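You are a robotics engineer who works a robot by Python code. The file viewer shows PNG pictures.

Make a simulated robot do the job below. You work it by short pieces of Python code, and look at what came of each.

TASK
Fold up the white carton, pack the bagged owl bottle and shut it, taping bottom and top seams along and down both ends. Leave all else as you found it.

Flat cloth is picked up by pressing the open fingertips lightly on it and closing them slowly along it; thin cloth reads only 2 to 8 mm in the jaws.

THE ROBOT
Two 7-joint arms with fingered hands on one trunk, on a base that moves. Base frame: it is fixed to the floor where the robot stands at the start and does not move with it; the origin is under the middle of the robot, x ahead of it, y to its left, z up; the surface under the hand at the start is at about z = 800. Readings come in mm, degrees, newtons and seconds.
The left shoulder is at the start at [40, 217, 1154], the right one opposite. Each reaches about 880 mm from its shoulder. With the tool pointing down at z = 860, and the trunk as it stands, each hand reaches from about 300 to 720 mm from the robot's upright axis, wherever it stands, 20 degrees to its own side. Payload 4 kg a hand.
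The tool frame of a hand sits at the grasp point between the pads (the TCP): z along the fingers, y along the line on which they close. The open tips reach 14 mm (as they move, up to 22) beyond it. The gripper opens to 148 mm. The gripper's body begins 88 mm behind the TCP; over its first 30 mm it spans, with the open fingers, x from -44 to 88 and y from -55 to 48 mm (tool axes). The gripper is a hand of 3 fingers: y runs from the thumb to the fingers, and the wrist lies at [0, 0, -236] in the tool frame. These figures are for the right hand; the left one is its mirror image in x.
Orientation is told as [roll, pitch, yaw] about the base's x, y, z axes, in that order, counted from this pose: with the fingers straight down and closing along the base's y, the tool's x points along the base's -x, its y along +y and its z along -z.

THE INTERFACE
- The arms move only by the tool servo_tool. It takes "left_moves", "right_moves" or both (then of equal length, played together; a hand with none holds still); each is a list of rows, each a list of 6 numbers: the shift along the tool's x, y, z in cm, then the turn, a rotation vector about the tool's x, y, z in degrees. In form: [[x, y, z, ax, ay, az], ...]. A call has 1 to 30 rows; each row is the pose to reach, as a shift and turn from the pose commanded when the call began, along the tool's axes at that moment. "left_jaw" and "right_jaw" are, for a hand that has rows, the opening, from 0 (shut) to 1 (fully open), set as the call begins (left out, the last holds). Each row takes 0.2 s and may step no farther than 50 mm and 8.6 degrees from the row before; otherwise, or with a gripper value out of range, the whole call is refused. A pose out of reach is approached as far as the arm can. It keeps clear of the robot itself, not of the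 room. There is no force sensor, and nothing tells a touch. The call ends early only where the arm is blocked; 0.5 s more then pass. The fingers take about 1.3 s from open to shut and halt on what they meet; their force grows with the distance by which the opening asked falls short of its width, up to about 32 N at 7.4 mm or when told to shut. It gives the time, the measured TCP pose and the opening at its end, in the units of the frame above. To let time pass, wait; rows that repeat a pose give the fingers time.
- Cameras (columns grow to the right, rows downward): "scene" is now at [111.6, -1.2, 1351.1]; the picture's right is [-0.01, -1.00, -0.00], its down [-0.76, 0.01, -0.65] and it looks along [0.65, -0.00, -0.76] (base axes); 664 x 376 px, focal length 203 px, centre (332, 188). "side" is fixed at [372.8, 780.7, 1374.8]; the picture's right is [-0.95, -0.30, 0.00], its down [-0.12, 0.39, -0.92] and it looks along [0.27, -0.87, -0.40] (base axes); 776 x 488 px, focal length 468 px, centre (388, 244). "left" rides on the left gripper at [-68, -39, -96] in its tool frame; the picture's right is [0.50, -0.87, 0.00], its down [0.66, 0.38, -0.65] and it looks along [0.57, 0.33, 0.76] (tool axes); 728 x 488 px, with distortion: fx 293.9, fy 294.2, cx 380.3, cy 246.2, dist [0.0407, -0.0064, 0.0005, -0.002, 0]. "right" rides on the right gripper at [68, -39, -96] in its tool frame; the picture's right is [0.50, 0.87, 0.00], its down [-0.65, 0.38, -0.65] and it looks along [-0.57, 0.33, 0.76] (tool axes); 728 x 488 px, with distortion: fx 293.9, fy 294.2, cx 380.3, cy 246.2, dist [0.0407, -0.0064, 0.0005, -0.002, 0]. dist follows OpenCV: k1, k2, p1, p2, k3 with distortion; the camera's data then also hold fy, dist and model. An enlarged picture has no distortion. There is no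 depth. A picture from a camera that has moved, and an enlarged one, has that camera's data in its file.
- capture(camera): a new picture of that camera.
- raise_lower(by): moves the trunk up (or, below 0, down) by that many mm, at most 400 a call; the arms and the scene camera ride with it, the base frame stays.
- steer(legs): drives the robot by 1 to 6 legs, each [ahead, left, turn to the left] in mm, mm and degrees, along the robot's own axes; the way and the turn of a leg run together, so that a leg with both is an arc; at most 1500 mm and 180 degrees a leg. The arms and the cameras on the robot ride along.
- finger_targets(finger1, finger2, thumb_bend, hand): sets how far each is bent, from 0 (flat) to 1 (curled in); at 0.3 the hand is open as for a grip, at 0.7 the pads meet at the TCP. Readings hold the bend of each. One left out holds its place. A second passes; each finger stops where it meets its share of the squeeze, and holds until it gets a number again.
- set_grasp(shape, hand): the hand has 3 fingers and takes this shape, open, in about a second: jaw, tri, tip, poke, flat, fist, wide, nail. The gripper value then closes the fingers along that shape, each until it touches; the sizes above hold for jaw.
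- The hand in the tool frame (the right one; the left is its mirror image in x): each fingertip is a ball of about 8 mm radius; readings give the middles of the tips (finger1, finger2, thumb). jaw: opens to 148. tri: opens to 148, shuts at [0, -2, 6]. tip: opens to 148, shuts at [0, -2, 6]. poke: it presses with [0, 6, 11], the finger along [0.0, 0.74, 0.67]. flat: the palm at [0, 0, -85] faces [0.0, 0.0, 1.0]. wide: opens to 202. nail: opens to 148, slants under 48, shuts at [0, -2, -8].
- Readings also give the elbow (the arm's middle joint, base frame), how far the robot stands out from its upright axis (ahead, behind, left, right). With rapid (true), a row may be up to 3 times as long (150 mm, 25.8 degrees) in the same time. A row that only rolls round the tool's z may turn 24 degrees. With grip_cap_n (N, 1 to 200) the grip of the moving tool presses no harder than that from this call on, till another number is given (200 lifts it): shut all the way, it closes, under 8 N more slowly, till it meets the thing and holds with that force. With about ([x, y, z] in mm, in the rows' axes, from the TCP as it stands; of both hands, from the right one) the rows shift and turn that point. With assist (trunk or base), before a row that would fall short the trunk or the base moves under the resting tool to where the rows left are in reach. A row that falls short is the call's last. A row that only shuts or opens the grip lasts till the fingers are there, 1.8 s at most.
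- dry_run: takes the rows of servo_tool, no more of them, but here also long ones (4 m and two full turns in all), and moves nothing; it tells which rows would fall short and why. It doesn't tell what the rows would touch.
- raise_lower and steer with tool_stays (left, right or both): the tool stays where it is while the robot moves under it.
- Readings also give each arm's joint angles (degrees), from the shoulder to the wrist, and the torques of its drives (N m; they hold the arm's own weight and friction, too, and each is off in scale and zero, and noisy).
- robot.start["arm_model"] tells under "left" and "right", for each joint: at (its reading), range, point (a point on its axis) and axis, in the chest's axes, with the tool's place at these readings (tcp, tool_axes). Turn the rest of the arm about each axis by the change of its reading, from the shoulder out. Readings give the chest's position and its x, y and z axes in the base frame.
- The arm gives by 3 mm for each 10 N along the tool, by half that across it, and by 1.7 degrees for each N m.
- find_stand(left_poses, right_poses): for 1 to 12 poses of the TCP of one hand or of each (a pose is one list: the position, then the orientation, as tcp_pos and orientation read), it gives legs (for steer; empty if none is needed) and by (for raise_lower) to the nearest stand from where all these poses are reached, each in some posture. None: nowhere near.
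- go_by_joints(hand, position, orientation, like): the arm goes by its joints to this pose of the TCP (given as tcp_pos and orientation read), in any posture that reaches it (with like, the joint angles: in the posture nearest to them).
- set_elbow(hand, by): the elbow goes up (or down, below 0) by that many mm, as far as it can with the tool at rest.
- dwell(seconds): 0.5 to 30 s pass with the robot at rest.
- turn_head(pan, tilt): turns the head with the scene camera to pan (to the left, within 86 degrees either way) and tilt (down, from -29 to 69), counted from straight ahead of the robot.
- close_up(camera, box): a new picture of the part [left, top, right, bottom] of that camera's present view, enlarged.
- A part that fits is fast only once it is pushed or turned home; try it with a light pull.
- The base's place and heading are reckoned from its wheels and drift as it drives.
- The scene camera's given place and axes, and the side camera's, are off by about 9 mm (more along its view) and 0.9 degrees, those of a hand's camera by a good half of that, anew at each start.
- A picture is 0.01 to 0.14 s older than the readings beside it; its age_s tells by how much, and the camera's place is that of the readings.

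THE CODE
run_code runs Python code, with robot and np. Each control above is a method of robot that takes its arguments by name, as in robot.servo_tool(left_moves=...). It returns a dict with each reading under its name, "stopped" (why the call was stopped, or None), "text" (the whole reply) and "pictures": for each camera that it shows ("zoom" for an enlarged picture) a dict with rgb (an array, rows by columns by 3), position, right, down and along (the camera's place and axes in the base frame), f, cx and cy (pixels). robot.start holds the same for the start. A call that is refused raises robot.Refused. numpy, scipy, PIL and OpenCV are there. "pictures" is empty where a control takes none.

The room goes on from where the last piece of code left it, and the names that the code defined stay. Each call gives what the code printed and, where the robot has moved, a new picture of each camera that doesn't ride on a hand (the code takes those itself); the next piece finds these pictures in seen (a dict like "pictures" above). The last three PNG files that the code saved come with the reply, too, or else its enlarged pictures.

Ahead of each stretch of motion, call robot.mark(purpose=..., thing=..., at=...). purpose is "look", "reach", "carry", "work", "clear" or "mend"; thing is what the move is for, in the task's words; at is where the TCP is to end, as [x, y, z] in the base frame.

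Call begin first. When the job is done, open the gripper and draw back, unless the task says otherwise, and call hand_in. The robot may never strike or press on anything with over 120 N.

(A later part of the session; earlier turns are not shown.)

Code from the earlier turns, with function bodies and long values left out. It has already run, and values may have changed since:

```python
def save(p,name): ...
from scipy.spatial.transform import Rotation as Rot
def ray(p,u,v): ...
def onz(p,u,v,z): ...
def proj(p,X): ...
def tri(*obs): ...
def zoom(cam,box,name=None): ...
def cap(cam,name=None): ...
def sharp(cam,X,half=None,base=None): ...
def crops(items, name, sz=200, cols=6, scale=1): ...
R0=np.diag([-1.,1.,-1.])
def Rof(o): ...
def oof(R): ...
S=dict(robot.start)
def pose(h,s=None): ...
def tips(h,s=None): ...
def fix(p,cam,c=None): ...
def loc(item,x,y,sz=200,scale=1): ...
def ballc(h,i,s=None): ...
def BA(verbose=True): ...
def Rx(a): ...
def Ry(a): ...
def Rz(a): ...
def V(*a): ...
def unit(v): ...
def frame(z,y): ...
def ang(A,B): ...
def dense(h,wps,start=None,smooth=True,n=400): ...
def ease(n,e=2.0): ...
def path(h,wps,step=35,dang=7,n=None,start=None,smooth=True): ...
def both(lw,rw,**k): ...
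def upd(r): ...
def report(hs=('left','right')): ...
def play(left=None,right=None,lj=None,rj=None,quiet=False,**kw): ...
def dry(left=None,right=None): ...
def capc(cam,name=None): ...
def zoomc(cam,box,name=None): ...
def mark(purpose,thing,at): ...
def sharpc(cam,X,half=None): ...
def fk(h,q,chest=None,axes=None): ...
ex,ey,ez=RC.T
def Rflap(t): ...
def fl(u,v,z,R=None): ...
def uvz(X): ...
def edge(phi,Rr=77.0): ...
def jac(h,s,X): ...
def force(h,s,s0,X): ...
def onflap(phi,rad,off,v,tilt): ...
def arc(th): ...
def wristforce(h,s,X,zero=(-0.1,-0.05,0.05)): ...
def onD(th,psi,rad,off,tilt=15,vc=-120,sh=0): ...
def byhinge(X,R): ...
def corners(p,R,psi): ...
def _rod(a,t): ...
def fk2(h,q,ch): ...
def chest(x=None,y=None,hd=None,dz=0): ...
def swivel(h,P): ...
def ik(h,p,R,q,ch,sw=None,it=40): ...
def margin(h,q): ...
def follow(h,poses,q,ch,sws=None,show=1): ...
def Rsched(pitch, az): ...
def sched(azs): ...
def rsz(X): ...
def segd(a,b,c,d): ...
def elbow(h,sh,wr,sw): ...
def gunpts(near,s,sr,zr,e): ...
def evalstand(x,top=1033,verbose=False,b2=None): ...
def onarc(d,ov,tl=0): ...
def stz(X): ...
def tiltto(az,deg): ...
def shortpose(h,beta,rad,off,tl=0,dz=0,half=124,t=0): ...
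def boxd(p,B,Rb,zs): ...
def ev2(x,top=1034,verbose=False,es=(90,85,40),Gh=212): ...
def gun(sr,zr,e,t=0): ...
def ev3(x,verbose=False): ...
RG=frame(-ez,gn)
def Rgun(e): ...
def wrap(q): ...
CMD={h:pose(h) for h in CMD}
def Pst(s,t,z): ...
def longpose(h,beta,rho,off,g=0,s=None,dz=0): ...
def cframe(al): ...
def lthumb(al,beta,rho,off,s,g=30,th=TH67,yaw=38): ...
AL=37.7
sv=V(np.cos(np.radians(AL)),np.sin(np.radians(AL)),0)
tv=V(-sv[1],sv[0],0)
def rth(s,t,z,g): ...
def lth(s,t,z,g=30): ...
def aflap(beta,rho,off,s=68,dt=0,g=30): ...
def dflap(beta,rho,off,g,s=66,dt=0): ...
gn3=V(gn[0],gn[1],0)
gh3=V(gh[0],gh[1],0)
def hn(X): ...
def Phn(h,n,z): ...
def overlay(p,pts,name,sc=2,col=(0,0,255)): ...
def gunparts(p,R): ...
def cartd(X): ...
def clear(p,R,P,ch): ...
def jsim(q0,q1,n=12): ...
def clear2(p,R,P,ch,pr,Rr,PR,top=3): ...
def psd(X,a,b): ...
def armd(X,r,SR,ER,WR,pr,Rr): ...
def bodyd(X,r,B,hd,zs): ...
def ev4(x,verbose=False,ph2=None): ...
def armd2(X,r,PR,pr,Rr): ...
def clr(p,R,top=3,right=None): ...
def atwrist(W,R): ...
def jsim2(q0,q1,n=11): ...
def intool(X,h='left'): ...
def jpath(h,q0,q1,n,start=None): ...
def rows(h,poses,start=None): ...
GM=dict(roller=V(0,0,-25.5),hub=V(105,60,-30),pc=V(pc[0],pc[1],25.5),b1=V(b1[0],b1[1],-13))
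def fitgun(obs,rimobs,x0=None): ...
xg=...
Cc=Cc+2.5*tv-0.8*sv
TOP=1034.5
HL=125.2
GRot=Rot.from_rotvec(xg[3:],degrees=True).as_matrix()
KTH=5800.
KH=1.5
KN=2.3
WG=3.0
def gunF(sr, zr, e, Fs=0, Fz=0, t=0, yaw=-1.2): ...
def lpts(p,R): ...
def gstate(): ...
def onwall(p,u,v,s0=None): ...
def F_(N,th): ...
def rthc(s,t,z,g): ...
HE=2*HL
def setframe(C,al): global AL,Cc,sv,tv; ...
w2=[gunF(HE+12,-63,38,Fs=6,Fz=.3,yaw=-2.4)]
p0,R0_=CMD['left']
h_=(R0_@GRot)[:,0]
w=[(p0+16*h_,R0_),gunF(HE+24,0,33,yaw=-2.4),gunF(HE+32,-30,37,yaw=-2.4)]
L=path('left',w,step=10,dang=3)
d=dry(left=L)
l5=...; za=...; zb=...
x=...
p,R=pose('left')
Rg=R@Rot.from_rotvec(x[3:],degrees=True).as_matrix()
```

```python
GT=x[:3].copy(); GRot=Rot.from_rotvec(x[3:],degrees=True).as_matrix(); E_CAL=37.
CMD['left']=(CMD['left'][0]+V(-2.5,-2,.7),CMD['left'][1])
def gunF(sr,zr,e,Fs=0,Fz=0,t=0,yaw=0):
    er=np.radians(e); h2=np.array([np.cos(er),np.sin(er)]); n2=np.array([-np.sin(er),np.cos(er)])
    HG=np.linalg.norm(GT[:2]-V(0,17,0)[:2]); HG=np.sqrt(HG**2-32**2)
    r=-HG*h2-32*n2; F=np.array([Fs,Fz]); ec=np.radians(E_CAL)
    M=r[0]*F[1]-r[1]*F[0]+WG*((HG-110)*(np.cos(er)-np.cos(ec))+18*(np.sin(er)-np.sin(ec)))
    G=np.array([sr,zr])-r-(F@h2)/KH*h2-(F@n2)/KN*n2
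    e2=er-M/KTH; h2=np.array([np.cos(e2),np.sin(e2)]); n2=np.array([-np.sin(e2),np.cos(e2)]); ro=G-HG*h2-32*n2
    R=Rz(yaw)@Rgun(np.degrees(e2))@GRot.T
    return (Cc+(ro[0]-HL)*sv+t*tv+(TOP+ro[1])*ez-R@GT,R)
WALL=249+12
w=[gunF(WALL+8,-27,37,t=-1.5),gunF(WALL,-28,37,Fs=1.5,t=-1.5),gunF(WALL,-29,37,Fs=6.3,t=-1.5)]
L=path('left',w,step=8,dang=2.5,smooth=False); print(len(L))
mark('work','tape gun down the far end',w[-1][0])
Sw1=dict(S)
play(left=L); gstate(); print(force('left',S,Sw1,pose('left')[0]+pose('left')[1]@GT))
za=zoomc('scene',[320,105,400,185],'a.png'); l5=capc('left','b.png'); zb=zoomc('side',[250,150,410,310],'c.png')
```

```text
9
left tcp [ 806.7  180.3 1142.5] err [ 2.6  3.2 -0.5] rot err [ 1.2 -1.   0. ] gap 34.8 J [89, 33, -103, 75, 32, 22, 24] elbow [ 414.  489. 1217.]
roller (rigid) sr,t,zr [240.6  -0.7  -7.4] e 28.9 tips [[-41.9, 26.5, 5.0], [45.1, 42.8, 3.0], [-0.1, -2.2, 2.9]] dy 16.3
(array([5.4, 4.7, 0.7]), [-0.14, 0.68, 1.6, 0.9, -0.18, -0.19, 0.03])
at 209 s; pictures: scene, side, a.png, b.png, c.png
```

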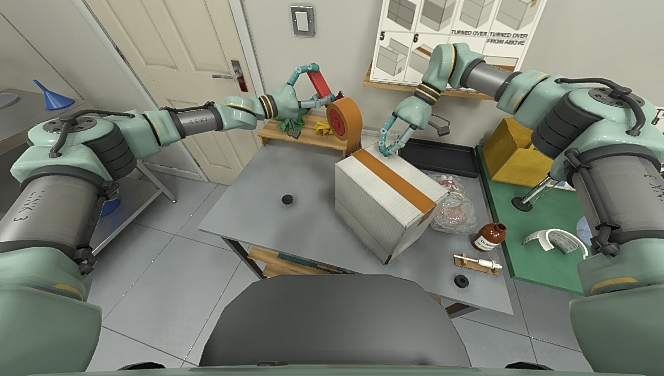

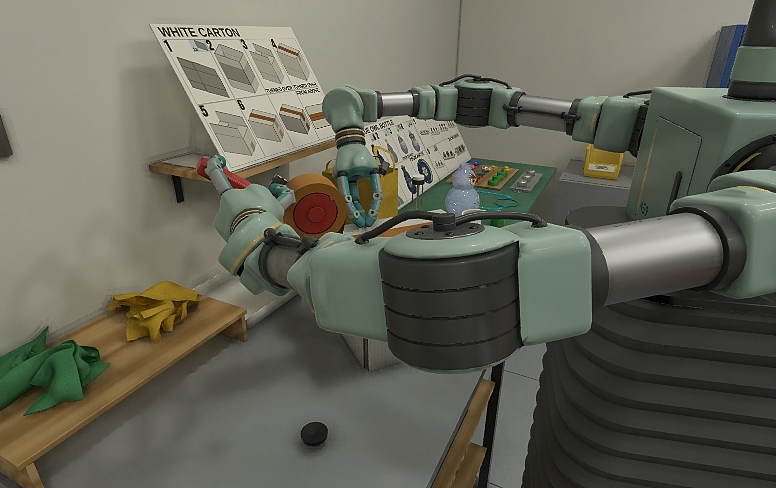

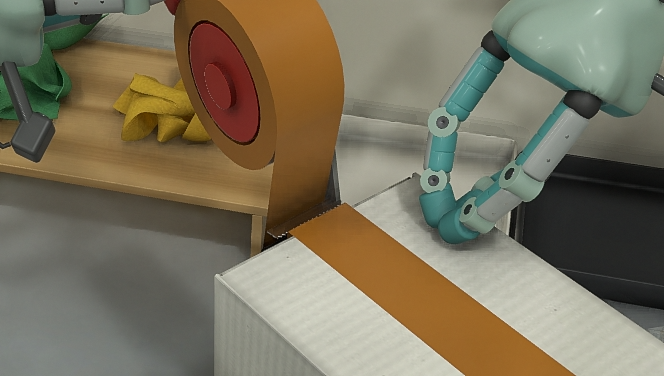

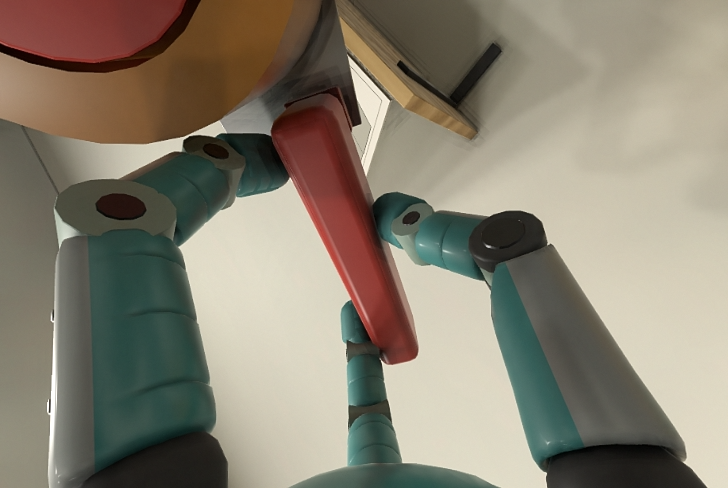

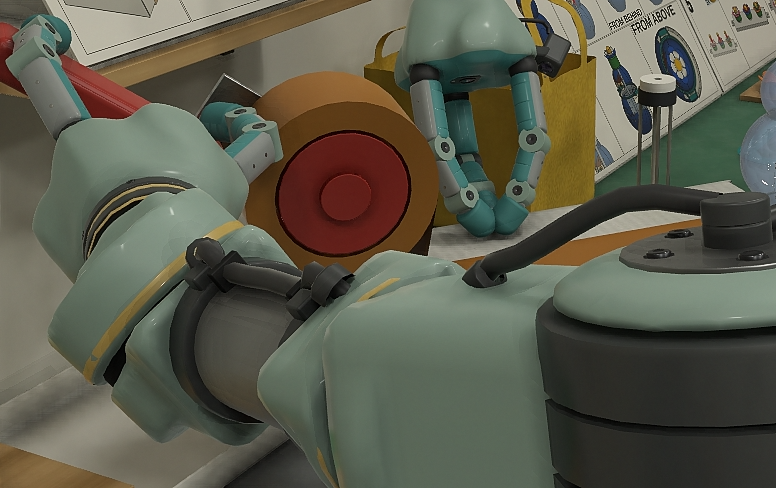

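```python
x2=fitgun([(za,'hub',217,86,1),(zb,'hub',344,198,1),(l5,'pc',359,123,1),(l5,'b1',392,363,.5)],[(za,175,30),(za,255,169),(za,276,120),(l5,100,144),(l5,272,40),(zb,340,102),(zb,246,200),(zb,437,190)],x0=x)
p,R=pose('left'); print('roller',np.round(stz(p+R@x2[:3])+V(HL,0,-TOP),1))
Rg=R@Rot.from_rotvec(x2[3:],degrees=True).as_matrix(); print('e',np.degrees(np.arctan2(Rg[2,0],Rg[:,0]@sv)),'axis',Rg[:,2]@sv,Rg[:,2]@tv,Rg[2,2])
def gw(m,x_): return p+R@(x_[:3]+Rot.from_rotvec(x_[3:],degrees=True).as_matrix()@m)
print('blade',[np.round(stz(gw(V(11.7,25.4,w_),x2))+V(HL,0,-TOP),1) for w_ in (-25,25)])
overlay(za,[gw(V(11.7,25.4,w_),x2) for w_ in (-25,0,25)]+[gw(GM['roller'],x2),gw(GM['hub'],x2)],'a.png')
```

```text
[-201.9  -69.    26.7   -8.     3.3   15. ] [-0.4 -0.3 -0.8 -0.8 -0.6  0.4  0.3  0.4  0.2  0.5  0.2 -0.5  0.6  0.3
  0.5  0.3  1.4  0.5  0.8  0.9  2.3  0.5  0.6]
roller [264.2  -6.3 -36.4]
e 38.216240779741305 axis -0.08913698443755355 -0.9895956237755431 0.112938476214588
blade [array([260.1,  22.1, -12.2]), array([255.6, -27.4,  -6.6])]
at 209 s; pictures: a.png
```

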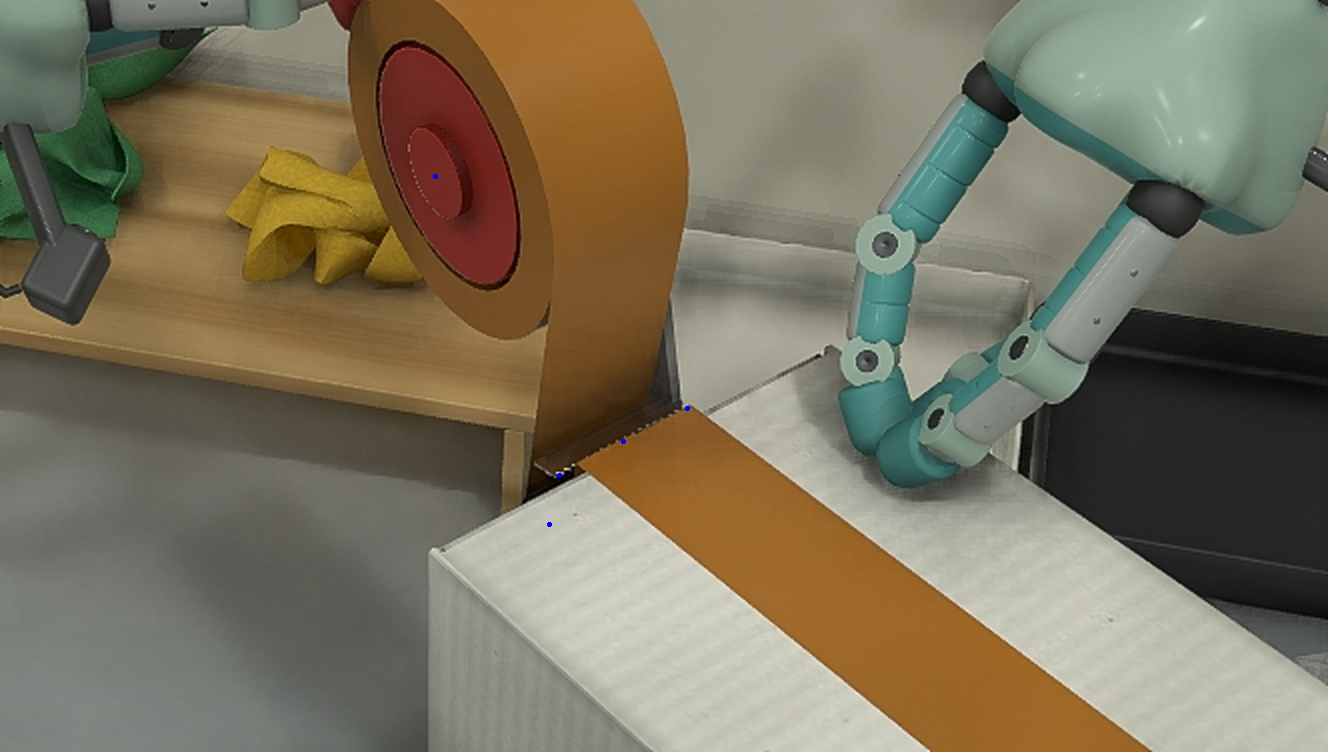

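```python
p0,R0_=CMD['left']; ro=pose('left')[0]+pose('left')[1]@x2[:3]
def mv(dz,dyaw,dt):
    Q=Rz(dyaw); return (ro+Q@(p0-ro)+V(0,0,dz)+dt*tv,Q@R0_)
L=path('left',[mv(17,2,3)],n=3)
play(left=L); gstate()
za=zoomc('scene',[320,105,400,185],'a.png')
L=path('left',[mv(-30,3,4)],n=7)
play(left=L); gstate(); print(force('left',S,Sw1,pose('left')[0]+pose('left')[1]@GT))
za2=zoomc('scene',[320,105,400,185],'b.png'); l5=capc('left'); zb=zoomc('side',[250,150,410,310],'c.png')
```

```text
left tcp [ 800.7  185.5 1158.2] err [ 2.7  2.6 -1.8] rot err [ 0.8 -0.8 -0.2] gap 35.2 J [89, 35, -100, 80, 34, 16, 24] elbow [ 407.  501. 1220.]
roller (rigid) sr,t,zr [239.2   1.1   9.6] e 28.5 tips [[-41.9, 26.5, 5.0], [45.1, 42.8, 3.0], [-0.1, -2.2, 2.9]] dy 16.3
left tcp [ 798.9  188.4 1112.1] err [ 3.6  3.  -0.9] rot err [ 0.9 -0.7 -0.1] gap 35.3 J [81, 36, -95, 79, 33, 16, 19] elbow [ 403.  504. 1183.]
roller (rigid) sr,t,zr [240.1   1.3 -36.5] e 28.5 tips [[-41.9, 26.5, 5.0], [45.1, 42.8, 3.0], [-0.1, -2.2, 2.9]] dy 16.3
(array([6.3, 1.7, 0.3]), [-1.12, 0.53, 3.05, 0.95, -0.41, 0.03, -0.09])
at 212 s; pictures: scene, side, a.png, b.png, c.png
```

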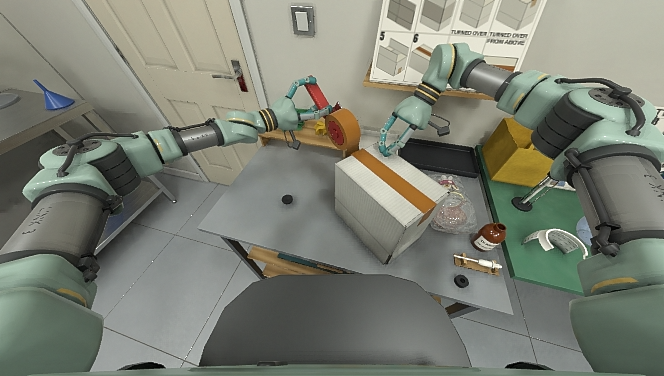

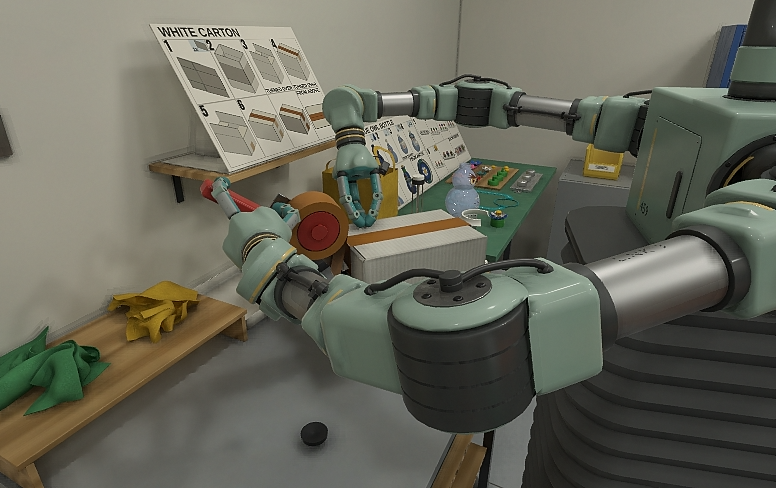

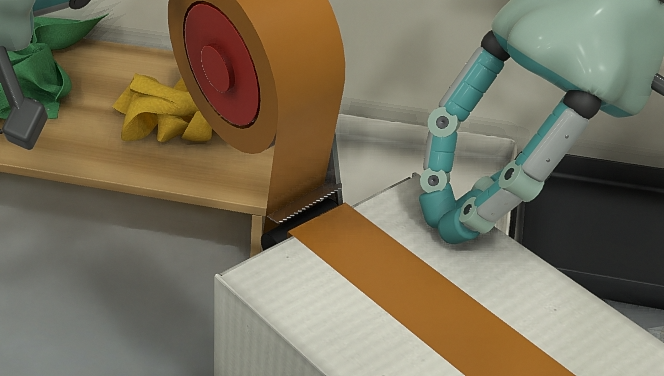

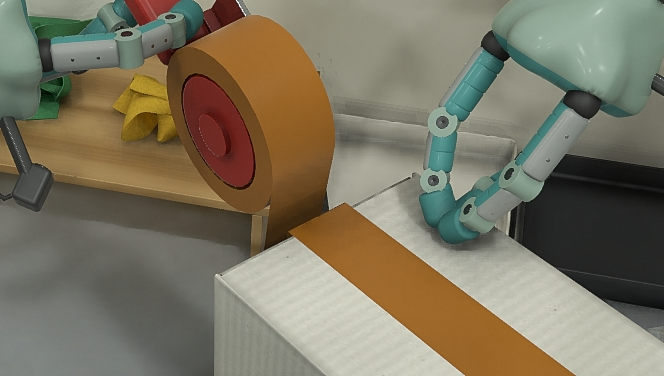

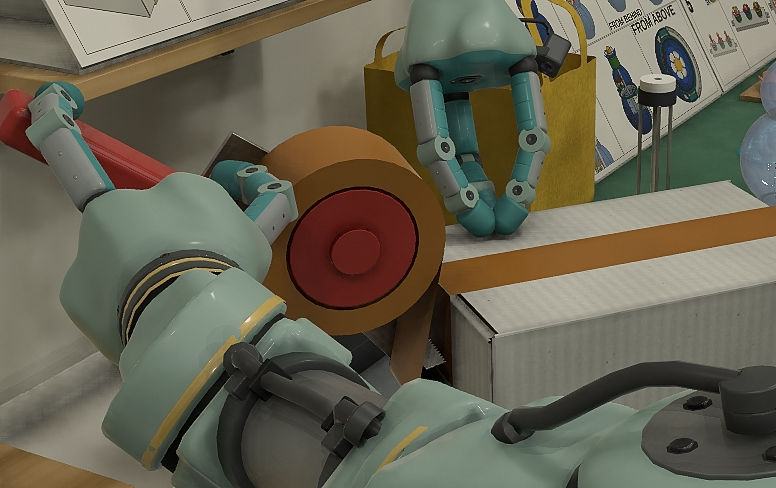

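```python
zb0=zoomc('side',[315,222,375,282],'a.png')
p0,R0_=CMD['left']; ro=pose('left')[0]+pose('left')[1]@x2[:3]; print(np.round(stz(ro)+V(HL,0,-TOP),1))
def tip_(de,ds=0,dz=0):
    Q=Rot.from_rotvec(-tv*de,degrees=True).as_matrix(); return (ro+Q@(p0-ro)+ds*sv+dz*ez,Q@R0_)
L=path('left',[tip_(7),tip_(14,1),tip_(21,3)],step=14,dang=3.5); print(len(L))
d=dry(left=L)
if 'every row is in reach' in d['text']:
    mark('work','tape gun cutting the tape',L[-1][0])
    play(left=L); gstate(); print(force('left',S,Sw1,pose('left')[0]+pose('left')[1]@GT))
    zb=zoomc('side',[290,205,390,305],'b.png'); za2=zoomc('scene',[320,105,400,185],'c.png')
```

```text
[263.8  -3.2 -65.7]
8
every row is in reach
left fingertips at the last pose, as now bent (base frame): [[721.0, 109.0, 1148.0], [760.0, 144.0, 1220.0], [757.0, 144.0, 1156.0]]
left tcp [ 757.4  151.9 1163.4] err [5.1 6.8 4.6] rot err [ 0.4 -1.3  0.3] gap 35.7 J [78, 38, -82, 96, 28, -5, 10] elbow [ 390.  514. 1170.]
roller (rigid) sr,t,zr [238.3  -0.  -43.1] e 49.6 tips [[-41.9, 26.5, 5.0], [45.1, 42.8, 3.0], [0.5, -2.9, 4.4]] dy 16.3
(array([9.5, 4.2, 8.5]), [-2.05, 0.82, 3.08, 3.27, -1.16, 0.17, -0.1])
at 214 s; pictures: scene, side, a.png, b.png, c.png
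```

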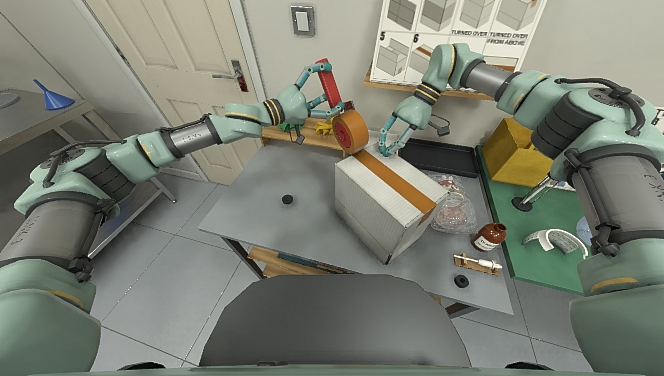

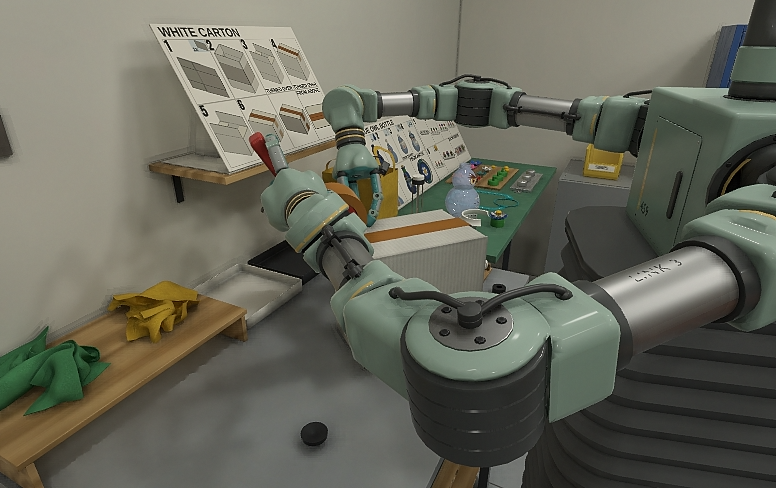

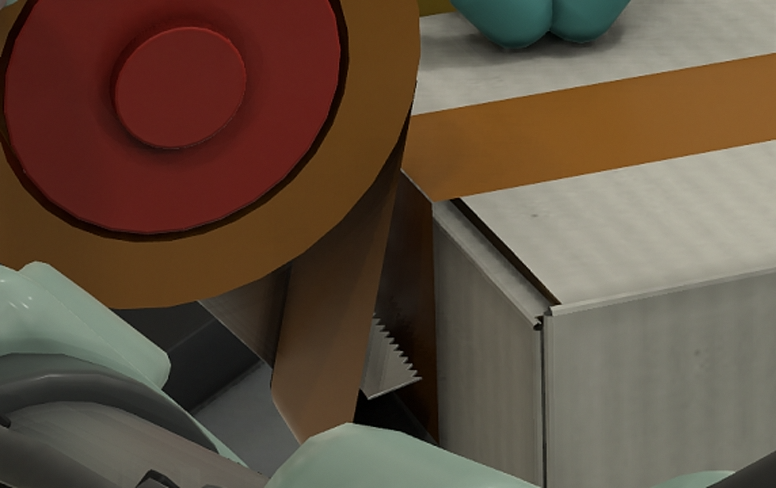

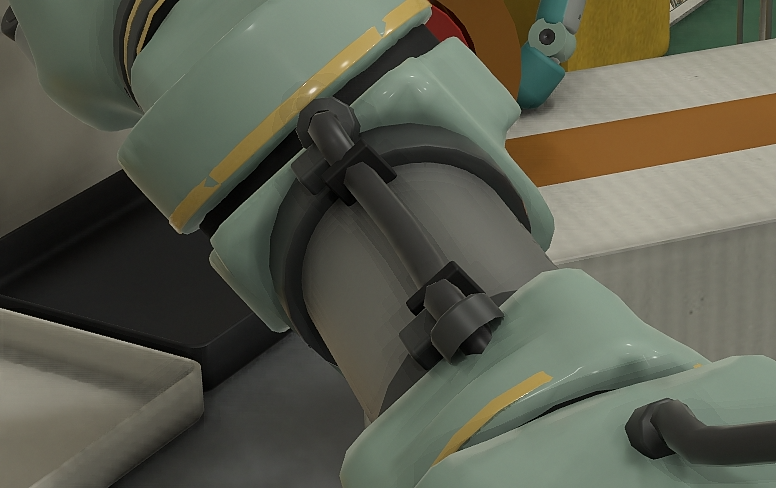

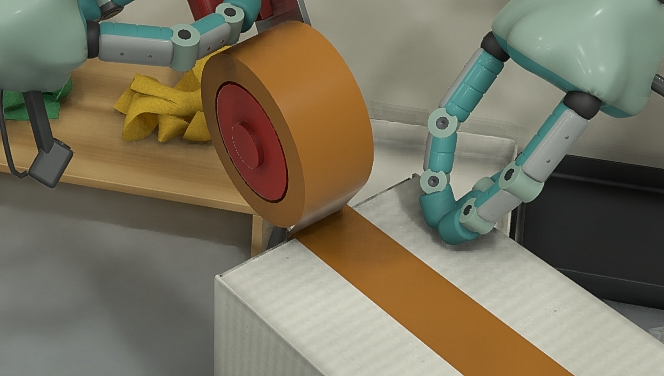

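```python
p0,R0_=CMD['left']
w=[(p0+22*sv+V(0,0,2),R0_),(p0+45*sv+V(0,0,0),R0_),(p0+68*sv+V(0,0,30),R0_),(p0+72*sv+V(0,0,62),R0_)]
L=path('left',w,step=16); print(len(L))
d=dry(left=L)
if 'every row is in reach' in d['text']:
    mark('clear','tape gun',L[-1][0])
    play(left=L); gstate()
    zb=zoomc('side',[240,150,400,310],'a.png'); za=zoomc('scene',[300,80,400,180],'b.png'); l5=capc('left','c.png')
```

```text
10
every row is in reach
left fingertips at the last pose, as now bent (base frame): [[774.0, 158.0, 1210.0], [813.0, 193.0, 1282.0], [810.0, 193.0, 1217.0]]
left tcp [ 805.1  192.2 1219.4] err [ 0.3 -2.2 -1.4] rot err [ 0.1 -0.  -0.3] gap 35.3 J [97, 36, -103, 80, 30, 14, 15] elbow [ 403.  506. 1264.]
roller (rigid) sr,t,zr [297.   -0.2  15.4] e 48.4 tips [[-41.7, 28.7, 4.7], [48.9, 37.6, 3.9], [-0.0, 0.2, 2.5]] dy 8.9
at 217 s; pictures: scene, side, a.png, b.png, c.png
```

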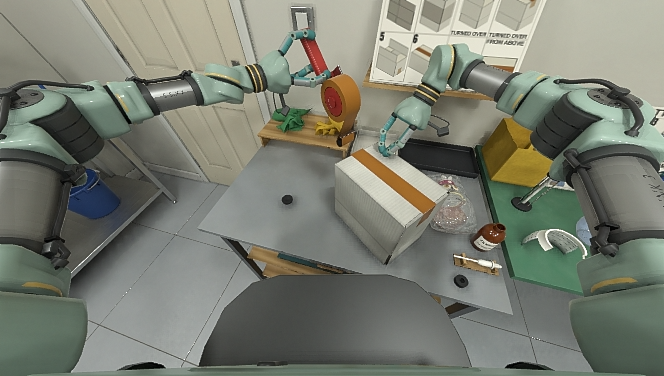

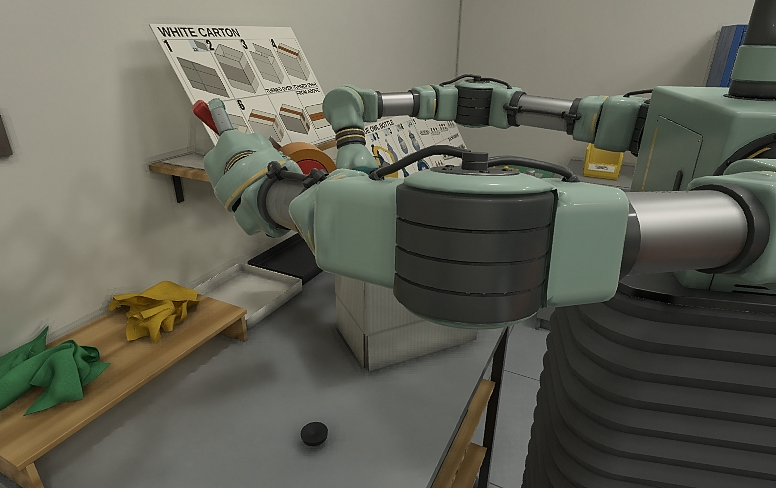

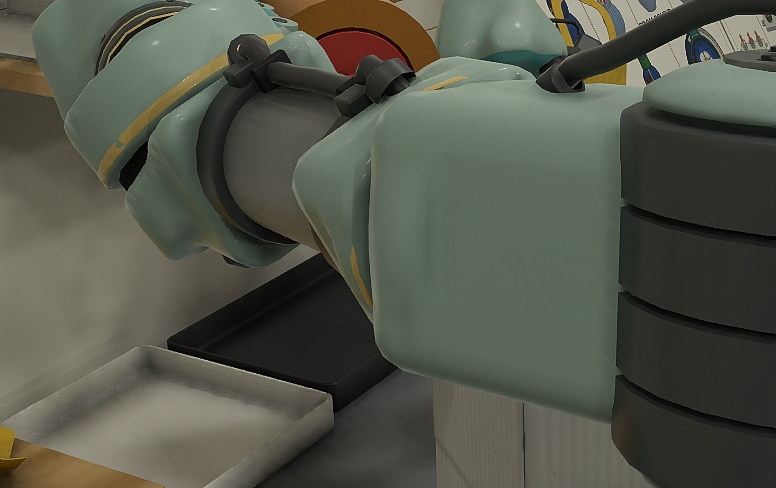

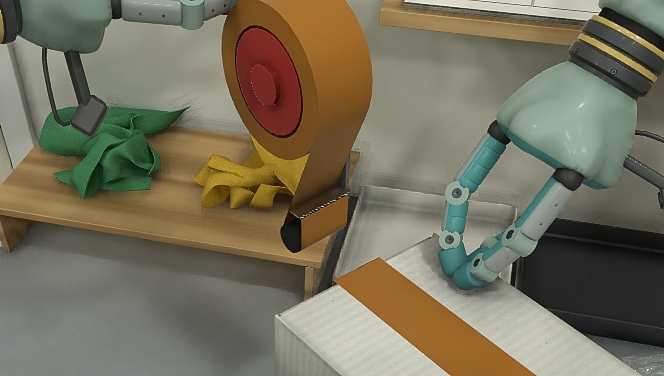

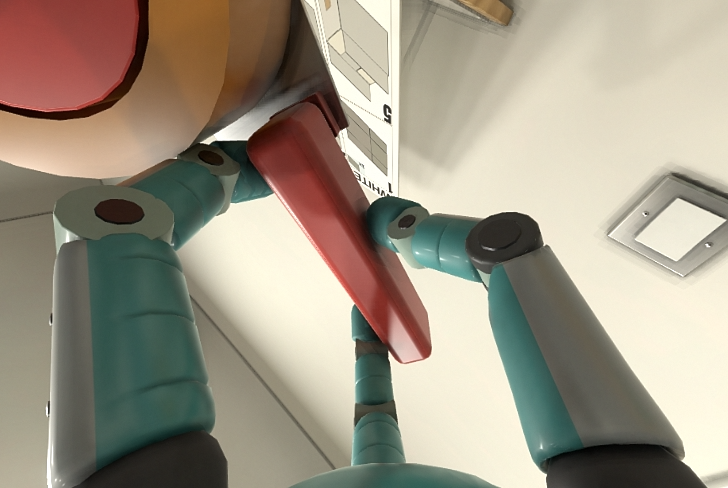

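```python
x=fitgun([(za,'roller',291,236,1),(za,'hub',261,86,1),(l5,'pc',347,125,1),(l5,'b1',406,363,.7)],[(za,222,50),(za,285,159),(za,317,110),(l5,100,177),(l5,220,60)],x0=x)
GT=x[:3].copy(); GRot=Rot.from_rotvec(x[3:],degrees=True).as_matrix()
CMD['left']=(CMD['left'][0]+V(.3,-1.5,-1),CMD['left'][1])
ch=chest(); qn=np.array(S['left_joint angles'])
def gunrest(dz,dh=0,dn=0):
    R=RG@GRot.T; return (Phn(dh,dn,828+dz)-R@GT,R)
qb,ok,P=ik('left',*gunrest(110,20,5),[100,38,-111,80,-104,93,-107],ch,sw=97); print(np.round(qb),ok)
jsim2(qn,qb,9)
```

```text
[-211.2  -39.8   21.6   -3.8    3.8    7.2] [-0.6  0.1 -0.7 -0.3 -1.  -0.8 -0.2  0.1  0.7  0.3  0.6 -0.1  1.   0.6
  0.2  0.5  0.6  2.6  0.6  0.2]
[  89.   48.  -98.   84. -115.   91.  -90.] True
0.0 [97, 36, -103, 80, 30, 14, 15] tcp [801, 193, 1223] roller [719, 95, 1049] off 0 [('cart', 11), ('hand', 46), ('wall', 128)]
0.12 [96, 37, -102, 81, 12, 24, 2] tcp [771, 183, 1211] roller [740, 149, 1000] off 31 [('cart', 44), ('hand', 74), ('table', 156)]
0.25 [95, 39, -102, 81, -6, 34, -11] tcp [737, 179, 1183] roller [771, 204, 972] off 61 [('cart', 33), ('hand', 109), ('table', 123)]
0.38 [94, 40, -101, 82, -24, 43, -24] tcp [704, 186, 1142] roller [803, 253, 962] off 85 [('cart', 63), ('table', 111), ('hand', 150)]
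0.5 [93, 42, -101, 82, -42, 53, -37] tcp [676, 207, 1093] roller [828, 290, 964] off 98 [('cart', 76), ('table', 111), ('wall', 131)]
0.62 [92, 43, -100, 83, -60, 62, -50] tcp [653, 245, 1042] roller [843, 316, 969] off 97 [('table', 30), ('cart', 95), ('wall', 118)]
0.75 [91, 45, -99, 83, -78, 72, -63] tcp [637, 297, 997] roller [847, 335, 967] off 80 [('table', 30), ('wall', 115), ('cart', 159)]
0.88 [90, 46, -99, 84, -96, 81, -76] tcp [626, 362, 963] roller [842, 356, 957] off 46 [('table', 22), ('wall', 122), ('cart', 203)]
1.0 [89, 48, -98, 84, -115, 91, -90] tcp [618, 433, 944] roller [829, 385, 938] off 0 [('table', 6), ('wall', 137), ('cart', 255)]
at 217 s; pictures: none, as the robot has not moved
```

```python
PA=jpath('left',qn,qb,10)
wl=[PA[1],PA[3],PA[5],PA[7],gunrest(100,18,5),gunrest(45,4,0)]
L=path('left',wl,step=40,dang=8); print(len(L))
pr,Rr=CMD['right']
wr=[(pr+V(0,0,22)+4*tv,Rr),rthc(50,-75,1072,34),rthc(15,-112,1062,42),rthc(0,-118,1032,45)]
Rr_=path('right',wr,n=18)
d=dry(left=L,right=Rr_)
if 'every row is in reach' in d['text']:
    mark('carry','tape gun',gunrest(0)[0])
    play(left=L,right=Rr_)
    za=zoomc('scene',[225,125,315,205],'a.png'); l5=capc('left','b.png'); zb=zoomc('side',[95,345,255,488],'c.png')
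```

```text
27
every row is in reach
left fingertips at the last pose, as now bent (base frame): [[678.0, 454.0, 873.0], [588.0, 466.0, 868.0], [636.0, 428.0, 876.0]]
right fingertips at the last pose, as now bent (base frame): [[661.0, -107.0, 1045.0], [669.0, -101.0, 1045.0], [670.0, -110.0, 1044.0]]
left tcp [634.8 427.5 878.4] err [ 1.2  2.4 -0.4] rot err [-0.3  0.2 -0.3] gap 37.1 J [97, 40, -126, 79, -92, 65, -85] elbow [ 384.  528. 1248.]
right tcp [ 672.5 -112.  1042.4] err [-0.1  0.1  0.5] rot err [ 0.3 -0.  -0.4] gap 0.0 J [92, 34, -101, 45, -87, 130, 20] elbow [ 507. -293. 1237.]
at 224 s; pictures: scene, side, a.png, b.png, c.png
```

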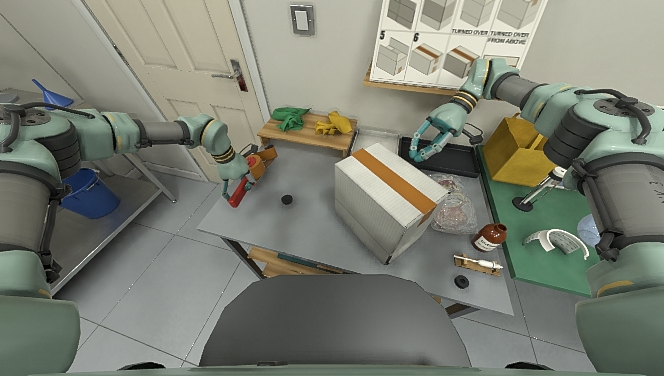

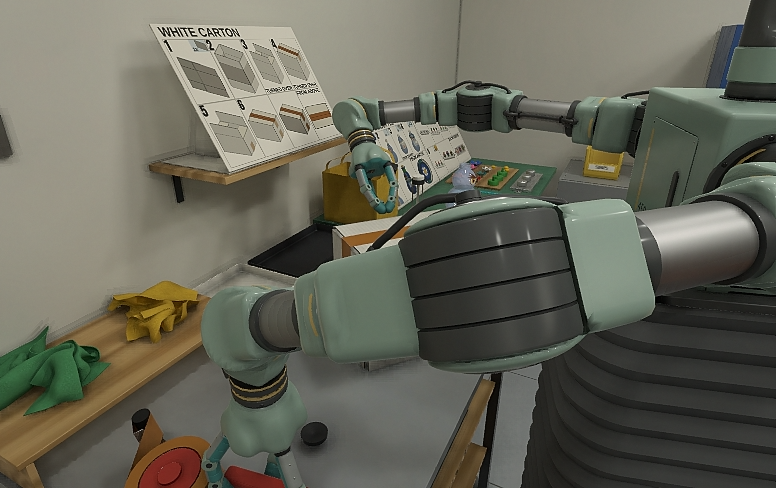

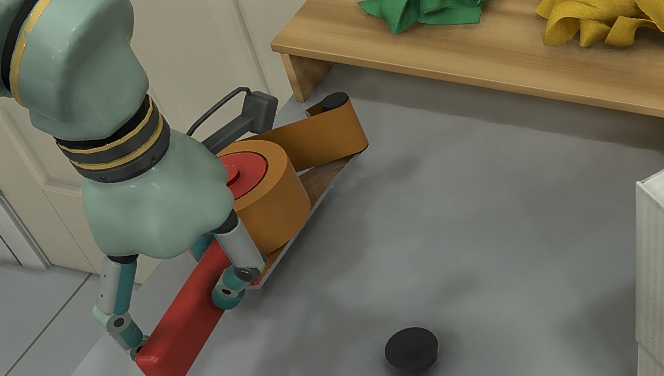

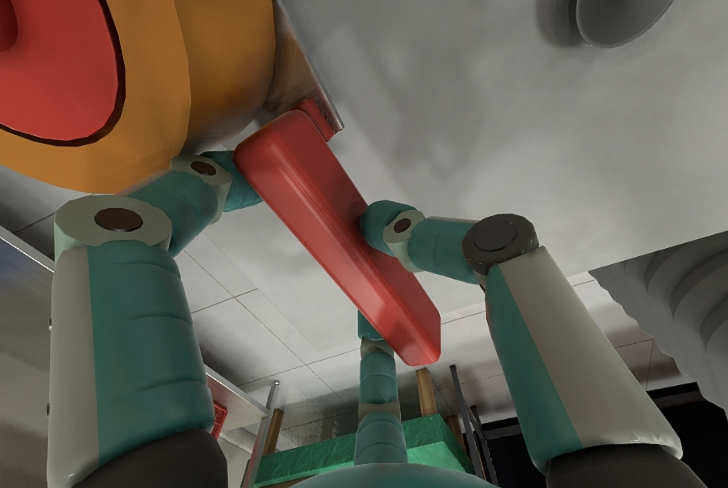

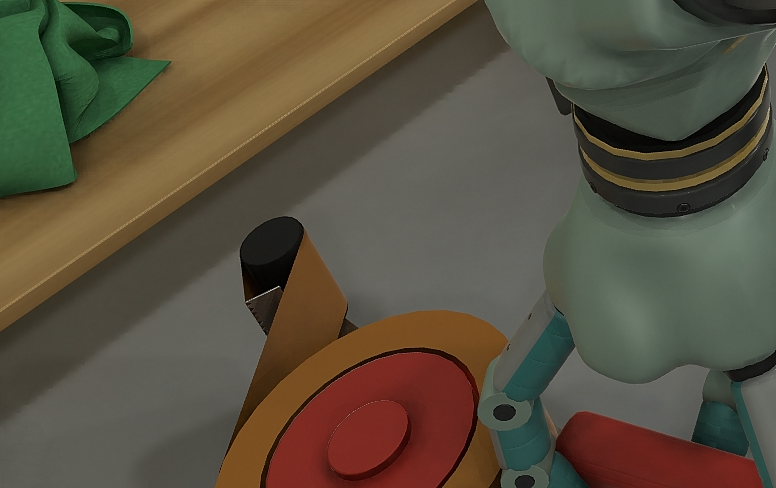

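```python
x=fitgun([(za,'roller',335,100,1),(zb,'roller',271,241,1),(zb,'hub',368,437,1),(l5,'pc',343,127,1),(za,'pc',256,289,1),(l5,'b1',417,365,.7)],[(l5,100,193),(l5,188,60)],x0=x)
GT=x[:3].copy(); GRot=Rot.from_rotvec(x[3:],degrees=True).as_matrix()
p,R=pose('left'); print(hn(p+R@GT),np.round(Rot.from_matrix(R@GRot@RG.T).as_rotvec(degrees=True),1))
CMD['left']=(CMD['left'][0]+V(1,2,-.4),CMD['left'][1])
L=path('left',[gunrest(14),gunrest(-0.5)],step=12,dang=3); print(len(L),L[-1][0])
Sx=dict(S)
play(left=L); print(force('left',S,Sx,pose('left')[0]))
za=zoomc('scene',[225,125,315,205],'a.png'); l5=capc('left','b.png'); zb=zoomc('side',[95,345,255,488],'c.png')
```

```text
[-215.5  -13.9   27.     4.5    6.1    0.3] [-0.2 -0.3 -0.5 -0.5 -0.4 -0.3  1.8  1.5  0.4 -1.2 -0.2  0.2  1.5 -0.4
  0.9  0.3 -1.  -1.1  0.7  1.1  2.8  0.8  0.5]
[  1.7  27.4 865. ] [-8.6  3.7  6.2]
7 [635.3 422.3 832.4]
left tcp [636.3 421.9 833.2] err [ 1.  -0.4  0.8] rot err [ 0.  -0.4 -0.2] gap 37.1 J [92, 37, -126, 82, -108, 61, -75] elbow [ 397.  517. 1224.]
(array([ 1. , -0.6,  2.6]), [-0.02, 0.17, 0.1, 0.73, -0.22, 0.01, 0.11])
at 227 s; pictures: scene, side, a.png, b.png, c.png
```

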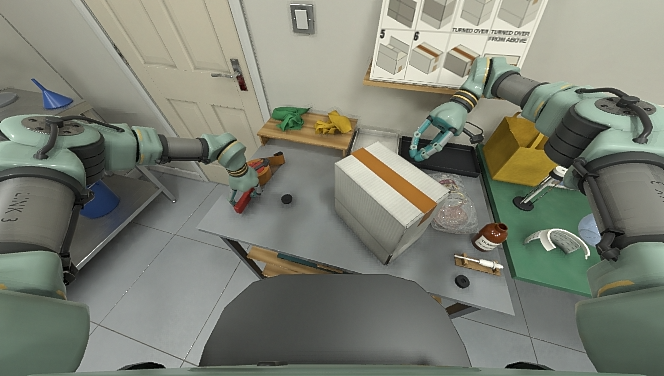

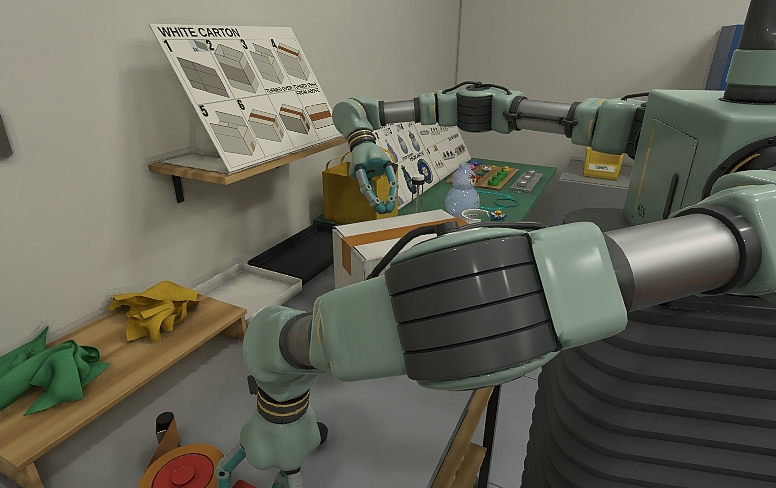

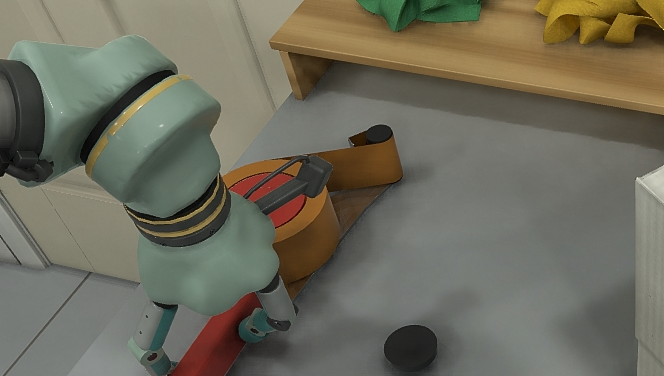

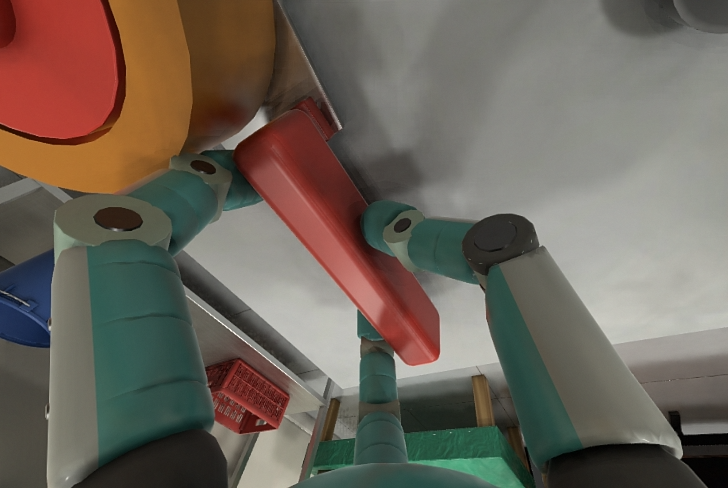

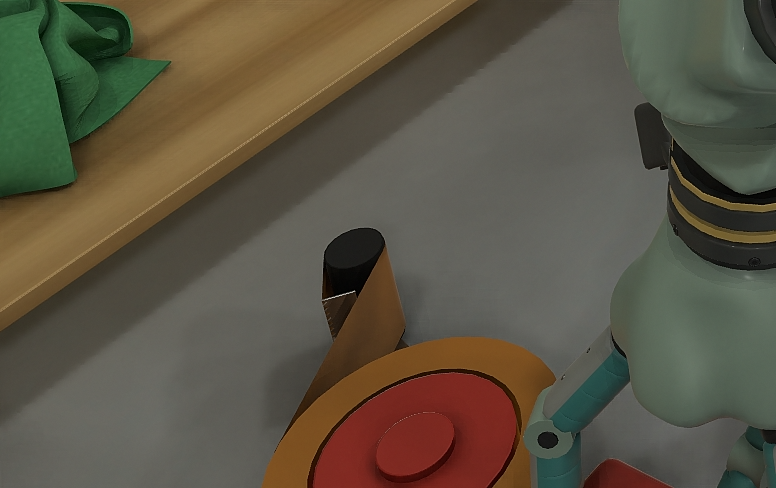

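```python
zs=zoomc('scene',[320,130,460,275],'a.png')
def chuck(C,al,psi,gap):
    # left hand square on the near long wall; psi=0: thumb down
    a=np.radians(al); s_=V(np.cos(a),np.sin(a),0); t_=V(-np.sin(a),np.cos(a),0); ps=np.radians(psi)
    R=frame(-t_,np.cos(ps)*ez-np.sin(ps)*s_); return (C+(80+gap+6+10)*t_,R)
def pivot(C,al,gap,g=45):
    a=np.radians(al); t_=V(-np.sin(a),np.cos(a),0)
    R=tiltto(al-90,g)@Rz(al)@R0; return (C-(80+gap+10)*t_-R@V(0,-3,6),R)
ch2=chest(dz=-80)
for q0_ in ([80,30,-80,120,30,-50,-50],[80,30,-80,120,-150,50,130]):
  for sw in (60,85):
    print('sw',sw)
    follow('left',[chuck(Cc+V(0,0,950),43,0,0),chuck(Cc+V(0,0,1020),43,0,0),chuck(Cc+V(0,0,1020),40,90,0),chuck(V(605,-8,1020),38,180,0),chuck(V(605,-8,884),38,180,0)],q0_,ch2,sws=[sw]*5)
follow('right',[pivot(Cc+V(0,0,950),43,0),pivot(Cc+V(0,0,1020),43,0),pivot(V(605,-8,884),38,0)],S['right_joint angles'],ch2,sws=[90]*3);
```

```text
sw 60
0 True [35, 33, -71, 133, -8, -41, 70] m 11 sw 60 elb [289, 477, 889] wr [367, 215, 950]
1 True [43, 31, -68, 140, 10, -54, 69] m 4 sw 60 elb [329, 472, 917] wr [366, 216, 1020]
2 True [43, 33, -65, 138, 14, -47, -28] m 6 sw 60 elb [323, 481, 919] wr [380, 227, 1020]
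3 True [41, 36, -59, 135, 22, -38, -128] m 9 sw 60 elb [309, 499, 923] wr [401, 254, 1020]
4 True [27, 35, -64, 119, -10, -13, -125] m 25 sw 60 elb [248, 487, 874] wr [401, 253, 884]
sw 85
0 True [59, 34, -100, 133, -25, -55, 107] m 11 sw 85 elb [363, 493, 977] wr [366, 215, 950]
1 True [67, 34, -96, 140, -8, -62, 103] m 4 sw 85 elb [387, 494, 1019] wr [366, 216, 1020]
2 True [67, 37, -94, 138, -9, -53, 10] m 6 sw 85 elb [378, 506, 1021] wr [380, 227, 1020]
3 True [66, 41, -90, 135, -12, -40, -82] m 9 sw 85 elb [358, 529, 1025] wr [401, 253, 1020]
4 True [50, 39, -94, 119, -53, -32, -61] m 25 sw 85 elb [322, 513, 950] wr [401, 253, 884]
sw 60
0 True [35, 33, -71, 132, -209, 41, 229] m -57 sw 60 elb [289, 477, 889] wr [367, 216, 950]
1 True [43, 31, -68, 140, -199, 54, 220] m -48 sw 60 elb [329, 473, 917] wr [366, 216, 1020]
2 True [43, 33, -65, 138, -191, 47, 128] m -27 sw 60 elb [323, 481, 919] wr [380, 227, 1020]
3 True [41, 36, -59, 135, -177, 38, 32] m -13 sw 60 elb [309, 499, 923] wr [401, 253, 1020]
4 True [27, 35, -64, 119, -196, 13, 49] m -32 sw 60 elb [248, 487, 874] wr [401, 253, 884]
sw 85
0 True [59, 34, -100, 132, -234, 55, 258] m -86 sw 85 elb [363, 494, 977] wr [367, 216, 950]
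1 True [67, 34, -96, 140, -221, 62, 250] m -78 sw 85 elb [387, 494, 1019] wr [367, 216, 1020]
2 True [67, 37, -94, 138, -217, 53, 163] m -53 sw 85 elb [378, 506, 1021] wr [380, 227, 1020]
3 True [66, 41, -90, 135, -213, 40, 77] m -49 sw 85 elb [358, 530, 1025] wr [401, 254, 1020]
4 True [50, 39, -94, 119, -249, 32, 103] m -85 sw 85 elb [322, 513, 950] wr [401, 254, 884]
0 True [87, 36, -89, 53, -94, 128, 29] m 36 sw 90 elb [503, -300, 1133] wr [769, -216, 1123]
1 True [95, 35, -91, 52, -95, 135, 28] m 29 sw 90 elb [503, -298, 1174] wr [769, -216, 1193]
2 True [80, 35, -88, 52, -89, 116, 36] m 48 sw 90 elb [501, -296, 1095] wr [764, -212, 1057]
at 227 s; pictures: a.png
```

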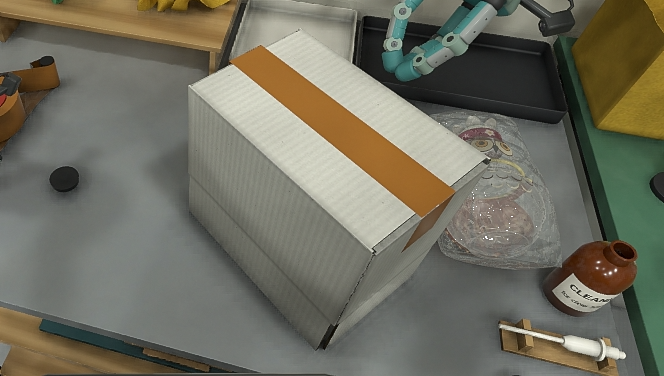

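```python
cs=dict(AC=onz(zs,189,87,1031),AB=onz(zs,373,254,1031),BD=onz(zs,490,159,1031),CD=onz(zs,299,30,1031),Af1=onz(zs,190,211,801),Af2=onz(zs,316,349,801))
for k,v in cs.items(): print(k,np.round(stz(v),1))
Cn=(cs['AC']+cs['AB']+cs['BD']+cs['CD'])/4; dd=cs['AC']-cs['AB']+cs['CD']-cs['BD']; setframe(Cn,np.degrees(np.arctan2(dd[1],dd[0]))); print(Cc,AL)
def hpts(h,p,R,r=50):
    sg=-1 if h=='left' else 1; o=[]
    for a in (270,30,150):
        u=V(np.cos(np.radians(a)),np.sin(np.radians(a)),0)
        o+=[(p+R@(u*r+V(0,0,6)),11),(p+R@(u*(r*.6+30)+V(0,0,-15)),13),(p+R@(u*(r*.4+42)+V(0,0,-45)),14)]
    z=R[:,2]; o+=[(p-125*z,56),(p-175*z,42),(p-236*z,52),(p+R@V(68*sg,-39,-100),28)]
    return np.array([a for a,b in o]),np.array([b for a,b in o],float)
def hclr(h,p,R,r=50):
    X,rr_=hpts(h,p,R,r); b=S['robot x, y, heading']; m=bodyd(X,rr_,V(b[0],b[1],0),b[2],S['chest position'][2])
    m['cart']=min(cartd(x)-k for x,k in zip(X,rr_)); m['table']=(X[:,2]-rr_-801).min(); m['knob']=(np.linalg.norm(X-V(648,293,812),axis=1)-rr_-18).min()
    return [(k,round(m[k])) for k in sorted(m,key=m.get)[:3]]
ch=chest(); p0,R0_=CMD['left']
up=(p0+12*gn3+8*gh3+V(0,0,75),R0_)
qa,ok,P=ik('left',*up,S['left_joint angles'],ch,sw=103); print(np.round(qa))
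ZA=952
for psi in (30,):
  for sw in (85,95):
    qc,ok,P=ik('left',*chuck(Cc+V(0,0,ZA+15),AL,psi,45),[60,34,-100,130,-25,-55,70],ch,sw=sw); print(np.round(qc),ok)
    for u in np.linspace(0,1,9):
        q=qa+(qc-qa)*u; p,R,P,_=fk2('left',q,ch); print(round(u,2),np.round(q).astype(int).tolist(),np.round(p),round(swivel('left',P)),hclr('left',p,R))
```

```text
AC [ 121.9   82.9 1031. ]
AB [-127.7   82.7 1031. ]
BD [-127.1  -83.9 1031. ]
CD [ 121.9  -80.6 1031. ]
Af1 [116.3  84.  801. ]
Af2 [-123.2   82.4  801. ]
[590.6 -28.8   0. ] 43.60787131405075
[  90.   45. -106.   87. -121.   84.  -86.]
[  47.   40. -100.  129.  -44.  -49.   82.] True
0.0 [90, 45, -106, 87, -121, 84, -86] [629. 435. 907.] 103 [('table', 86), ('knob', 100), ('cart', 238)]
0.12 [85, 44, -105, 92, -111, 67, -65] [616. 348. 870.] 103 [('knob', 40), ('table', 41), ('cart', 160)]
0.25 [79, 44, -105, 98, -101, 50, -44] [592. 260. 854.] 102 [('knob', 4), ('table', 24), ('cart', 87)]
0.38 [74, 43, -104, 103, -92, 34, -23] [562. 182. 860.] 101 [('table', 17), ('cart', 37), ('knob', 56)]
0.5 [68, 43, -103, 108, -82, 17, -2] [535. 120. 881.] 99 [('cart', 16), ('table', 25), ('knob', 91)]
0.62 [63, 42, -102, 114, -73, 0, 19] [515.  80. 911.] 96 [('cart', 7), ('table', 46), ('plat', 107)]
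0.75 [57, 41, -102, 119, -63, -16, 40] [503.  61. 940.] 93 [('cart', 10), ('table', 55), ('plat', 77)]
0.88 [52, 41, -101, 124, -53, -33, 61] [498.  60. 960.] 90 [('cart', 23), ('plat', 44), ('table', 56)]
1.0 [47, 40, -100, 129, -44, -49, 82] [493.  74. 967.] 85 [('plat', 5), ('cart', 42), ('table', 70)]
[  56.   38. -113.  129.  -44.  -59.   92.] True
0.0 [90, 45, -106, 87, -121, 84, -86] [629. 435. 907.] 103 [('table', 86), ('knob', 100), ('cart', 238)]
0.12 [86, 44, -107, 92, -111, 66, -63] [621. 349. 873.] 104 [('knob', 40), ('table', 43), ('cart', 161)]
0.25 [82, 43, -108, 98, -101, 48, -41] [599. 262. 857.] 104 [('knob', 4), ('table', 26), ('cart', 87)]
0.38 [77, 42, -109, 103, -92, 30, -19] [570. 184. 862.] 104 [('table', 20), ('cart', 33), ('knob', 52)]
0.5 [73, 42, -109, 108, -82, 12, 3] [542. 122. 883.] 103 [('cart', 12), ('table', 27), ('knob', 90)]
0.62 [69, 41, -110, 114, -72, -6, 25] [521.  81. 911.] 102 [('cart', 4), ('table', 46), ('plat', 111)]
0.75 [65, 40, -111, 119, -63, -24, 47] [507.  61. 939.] 101 [('cart', 8), ('table', 55), ('plat', 79)]
0.88 [60, 39, -112, 124, -53, -42, 70] [500.  60. 959.] 98 [('cart', 22), ('plat', 44), ('table', 56)]
1.0 [56, 38, -113, 129, -44, -59, 92] [493.  73. 967.] 95 [('plat', 5), ('cart', 42), ('table', 70)]
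at 227 s; pictures: none, as the robot has not moved
```

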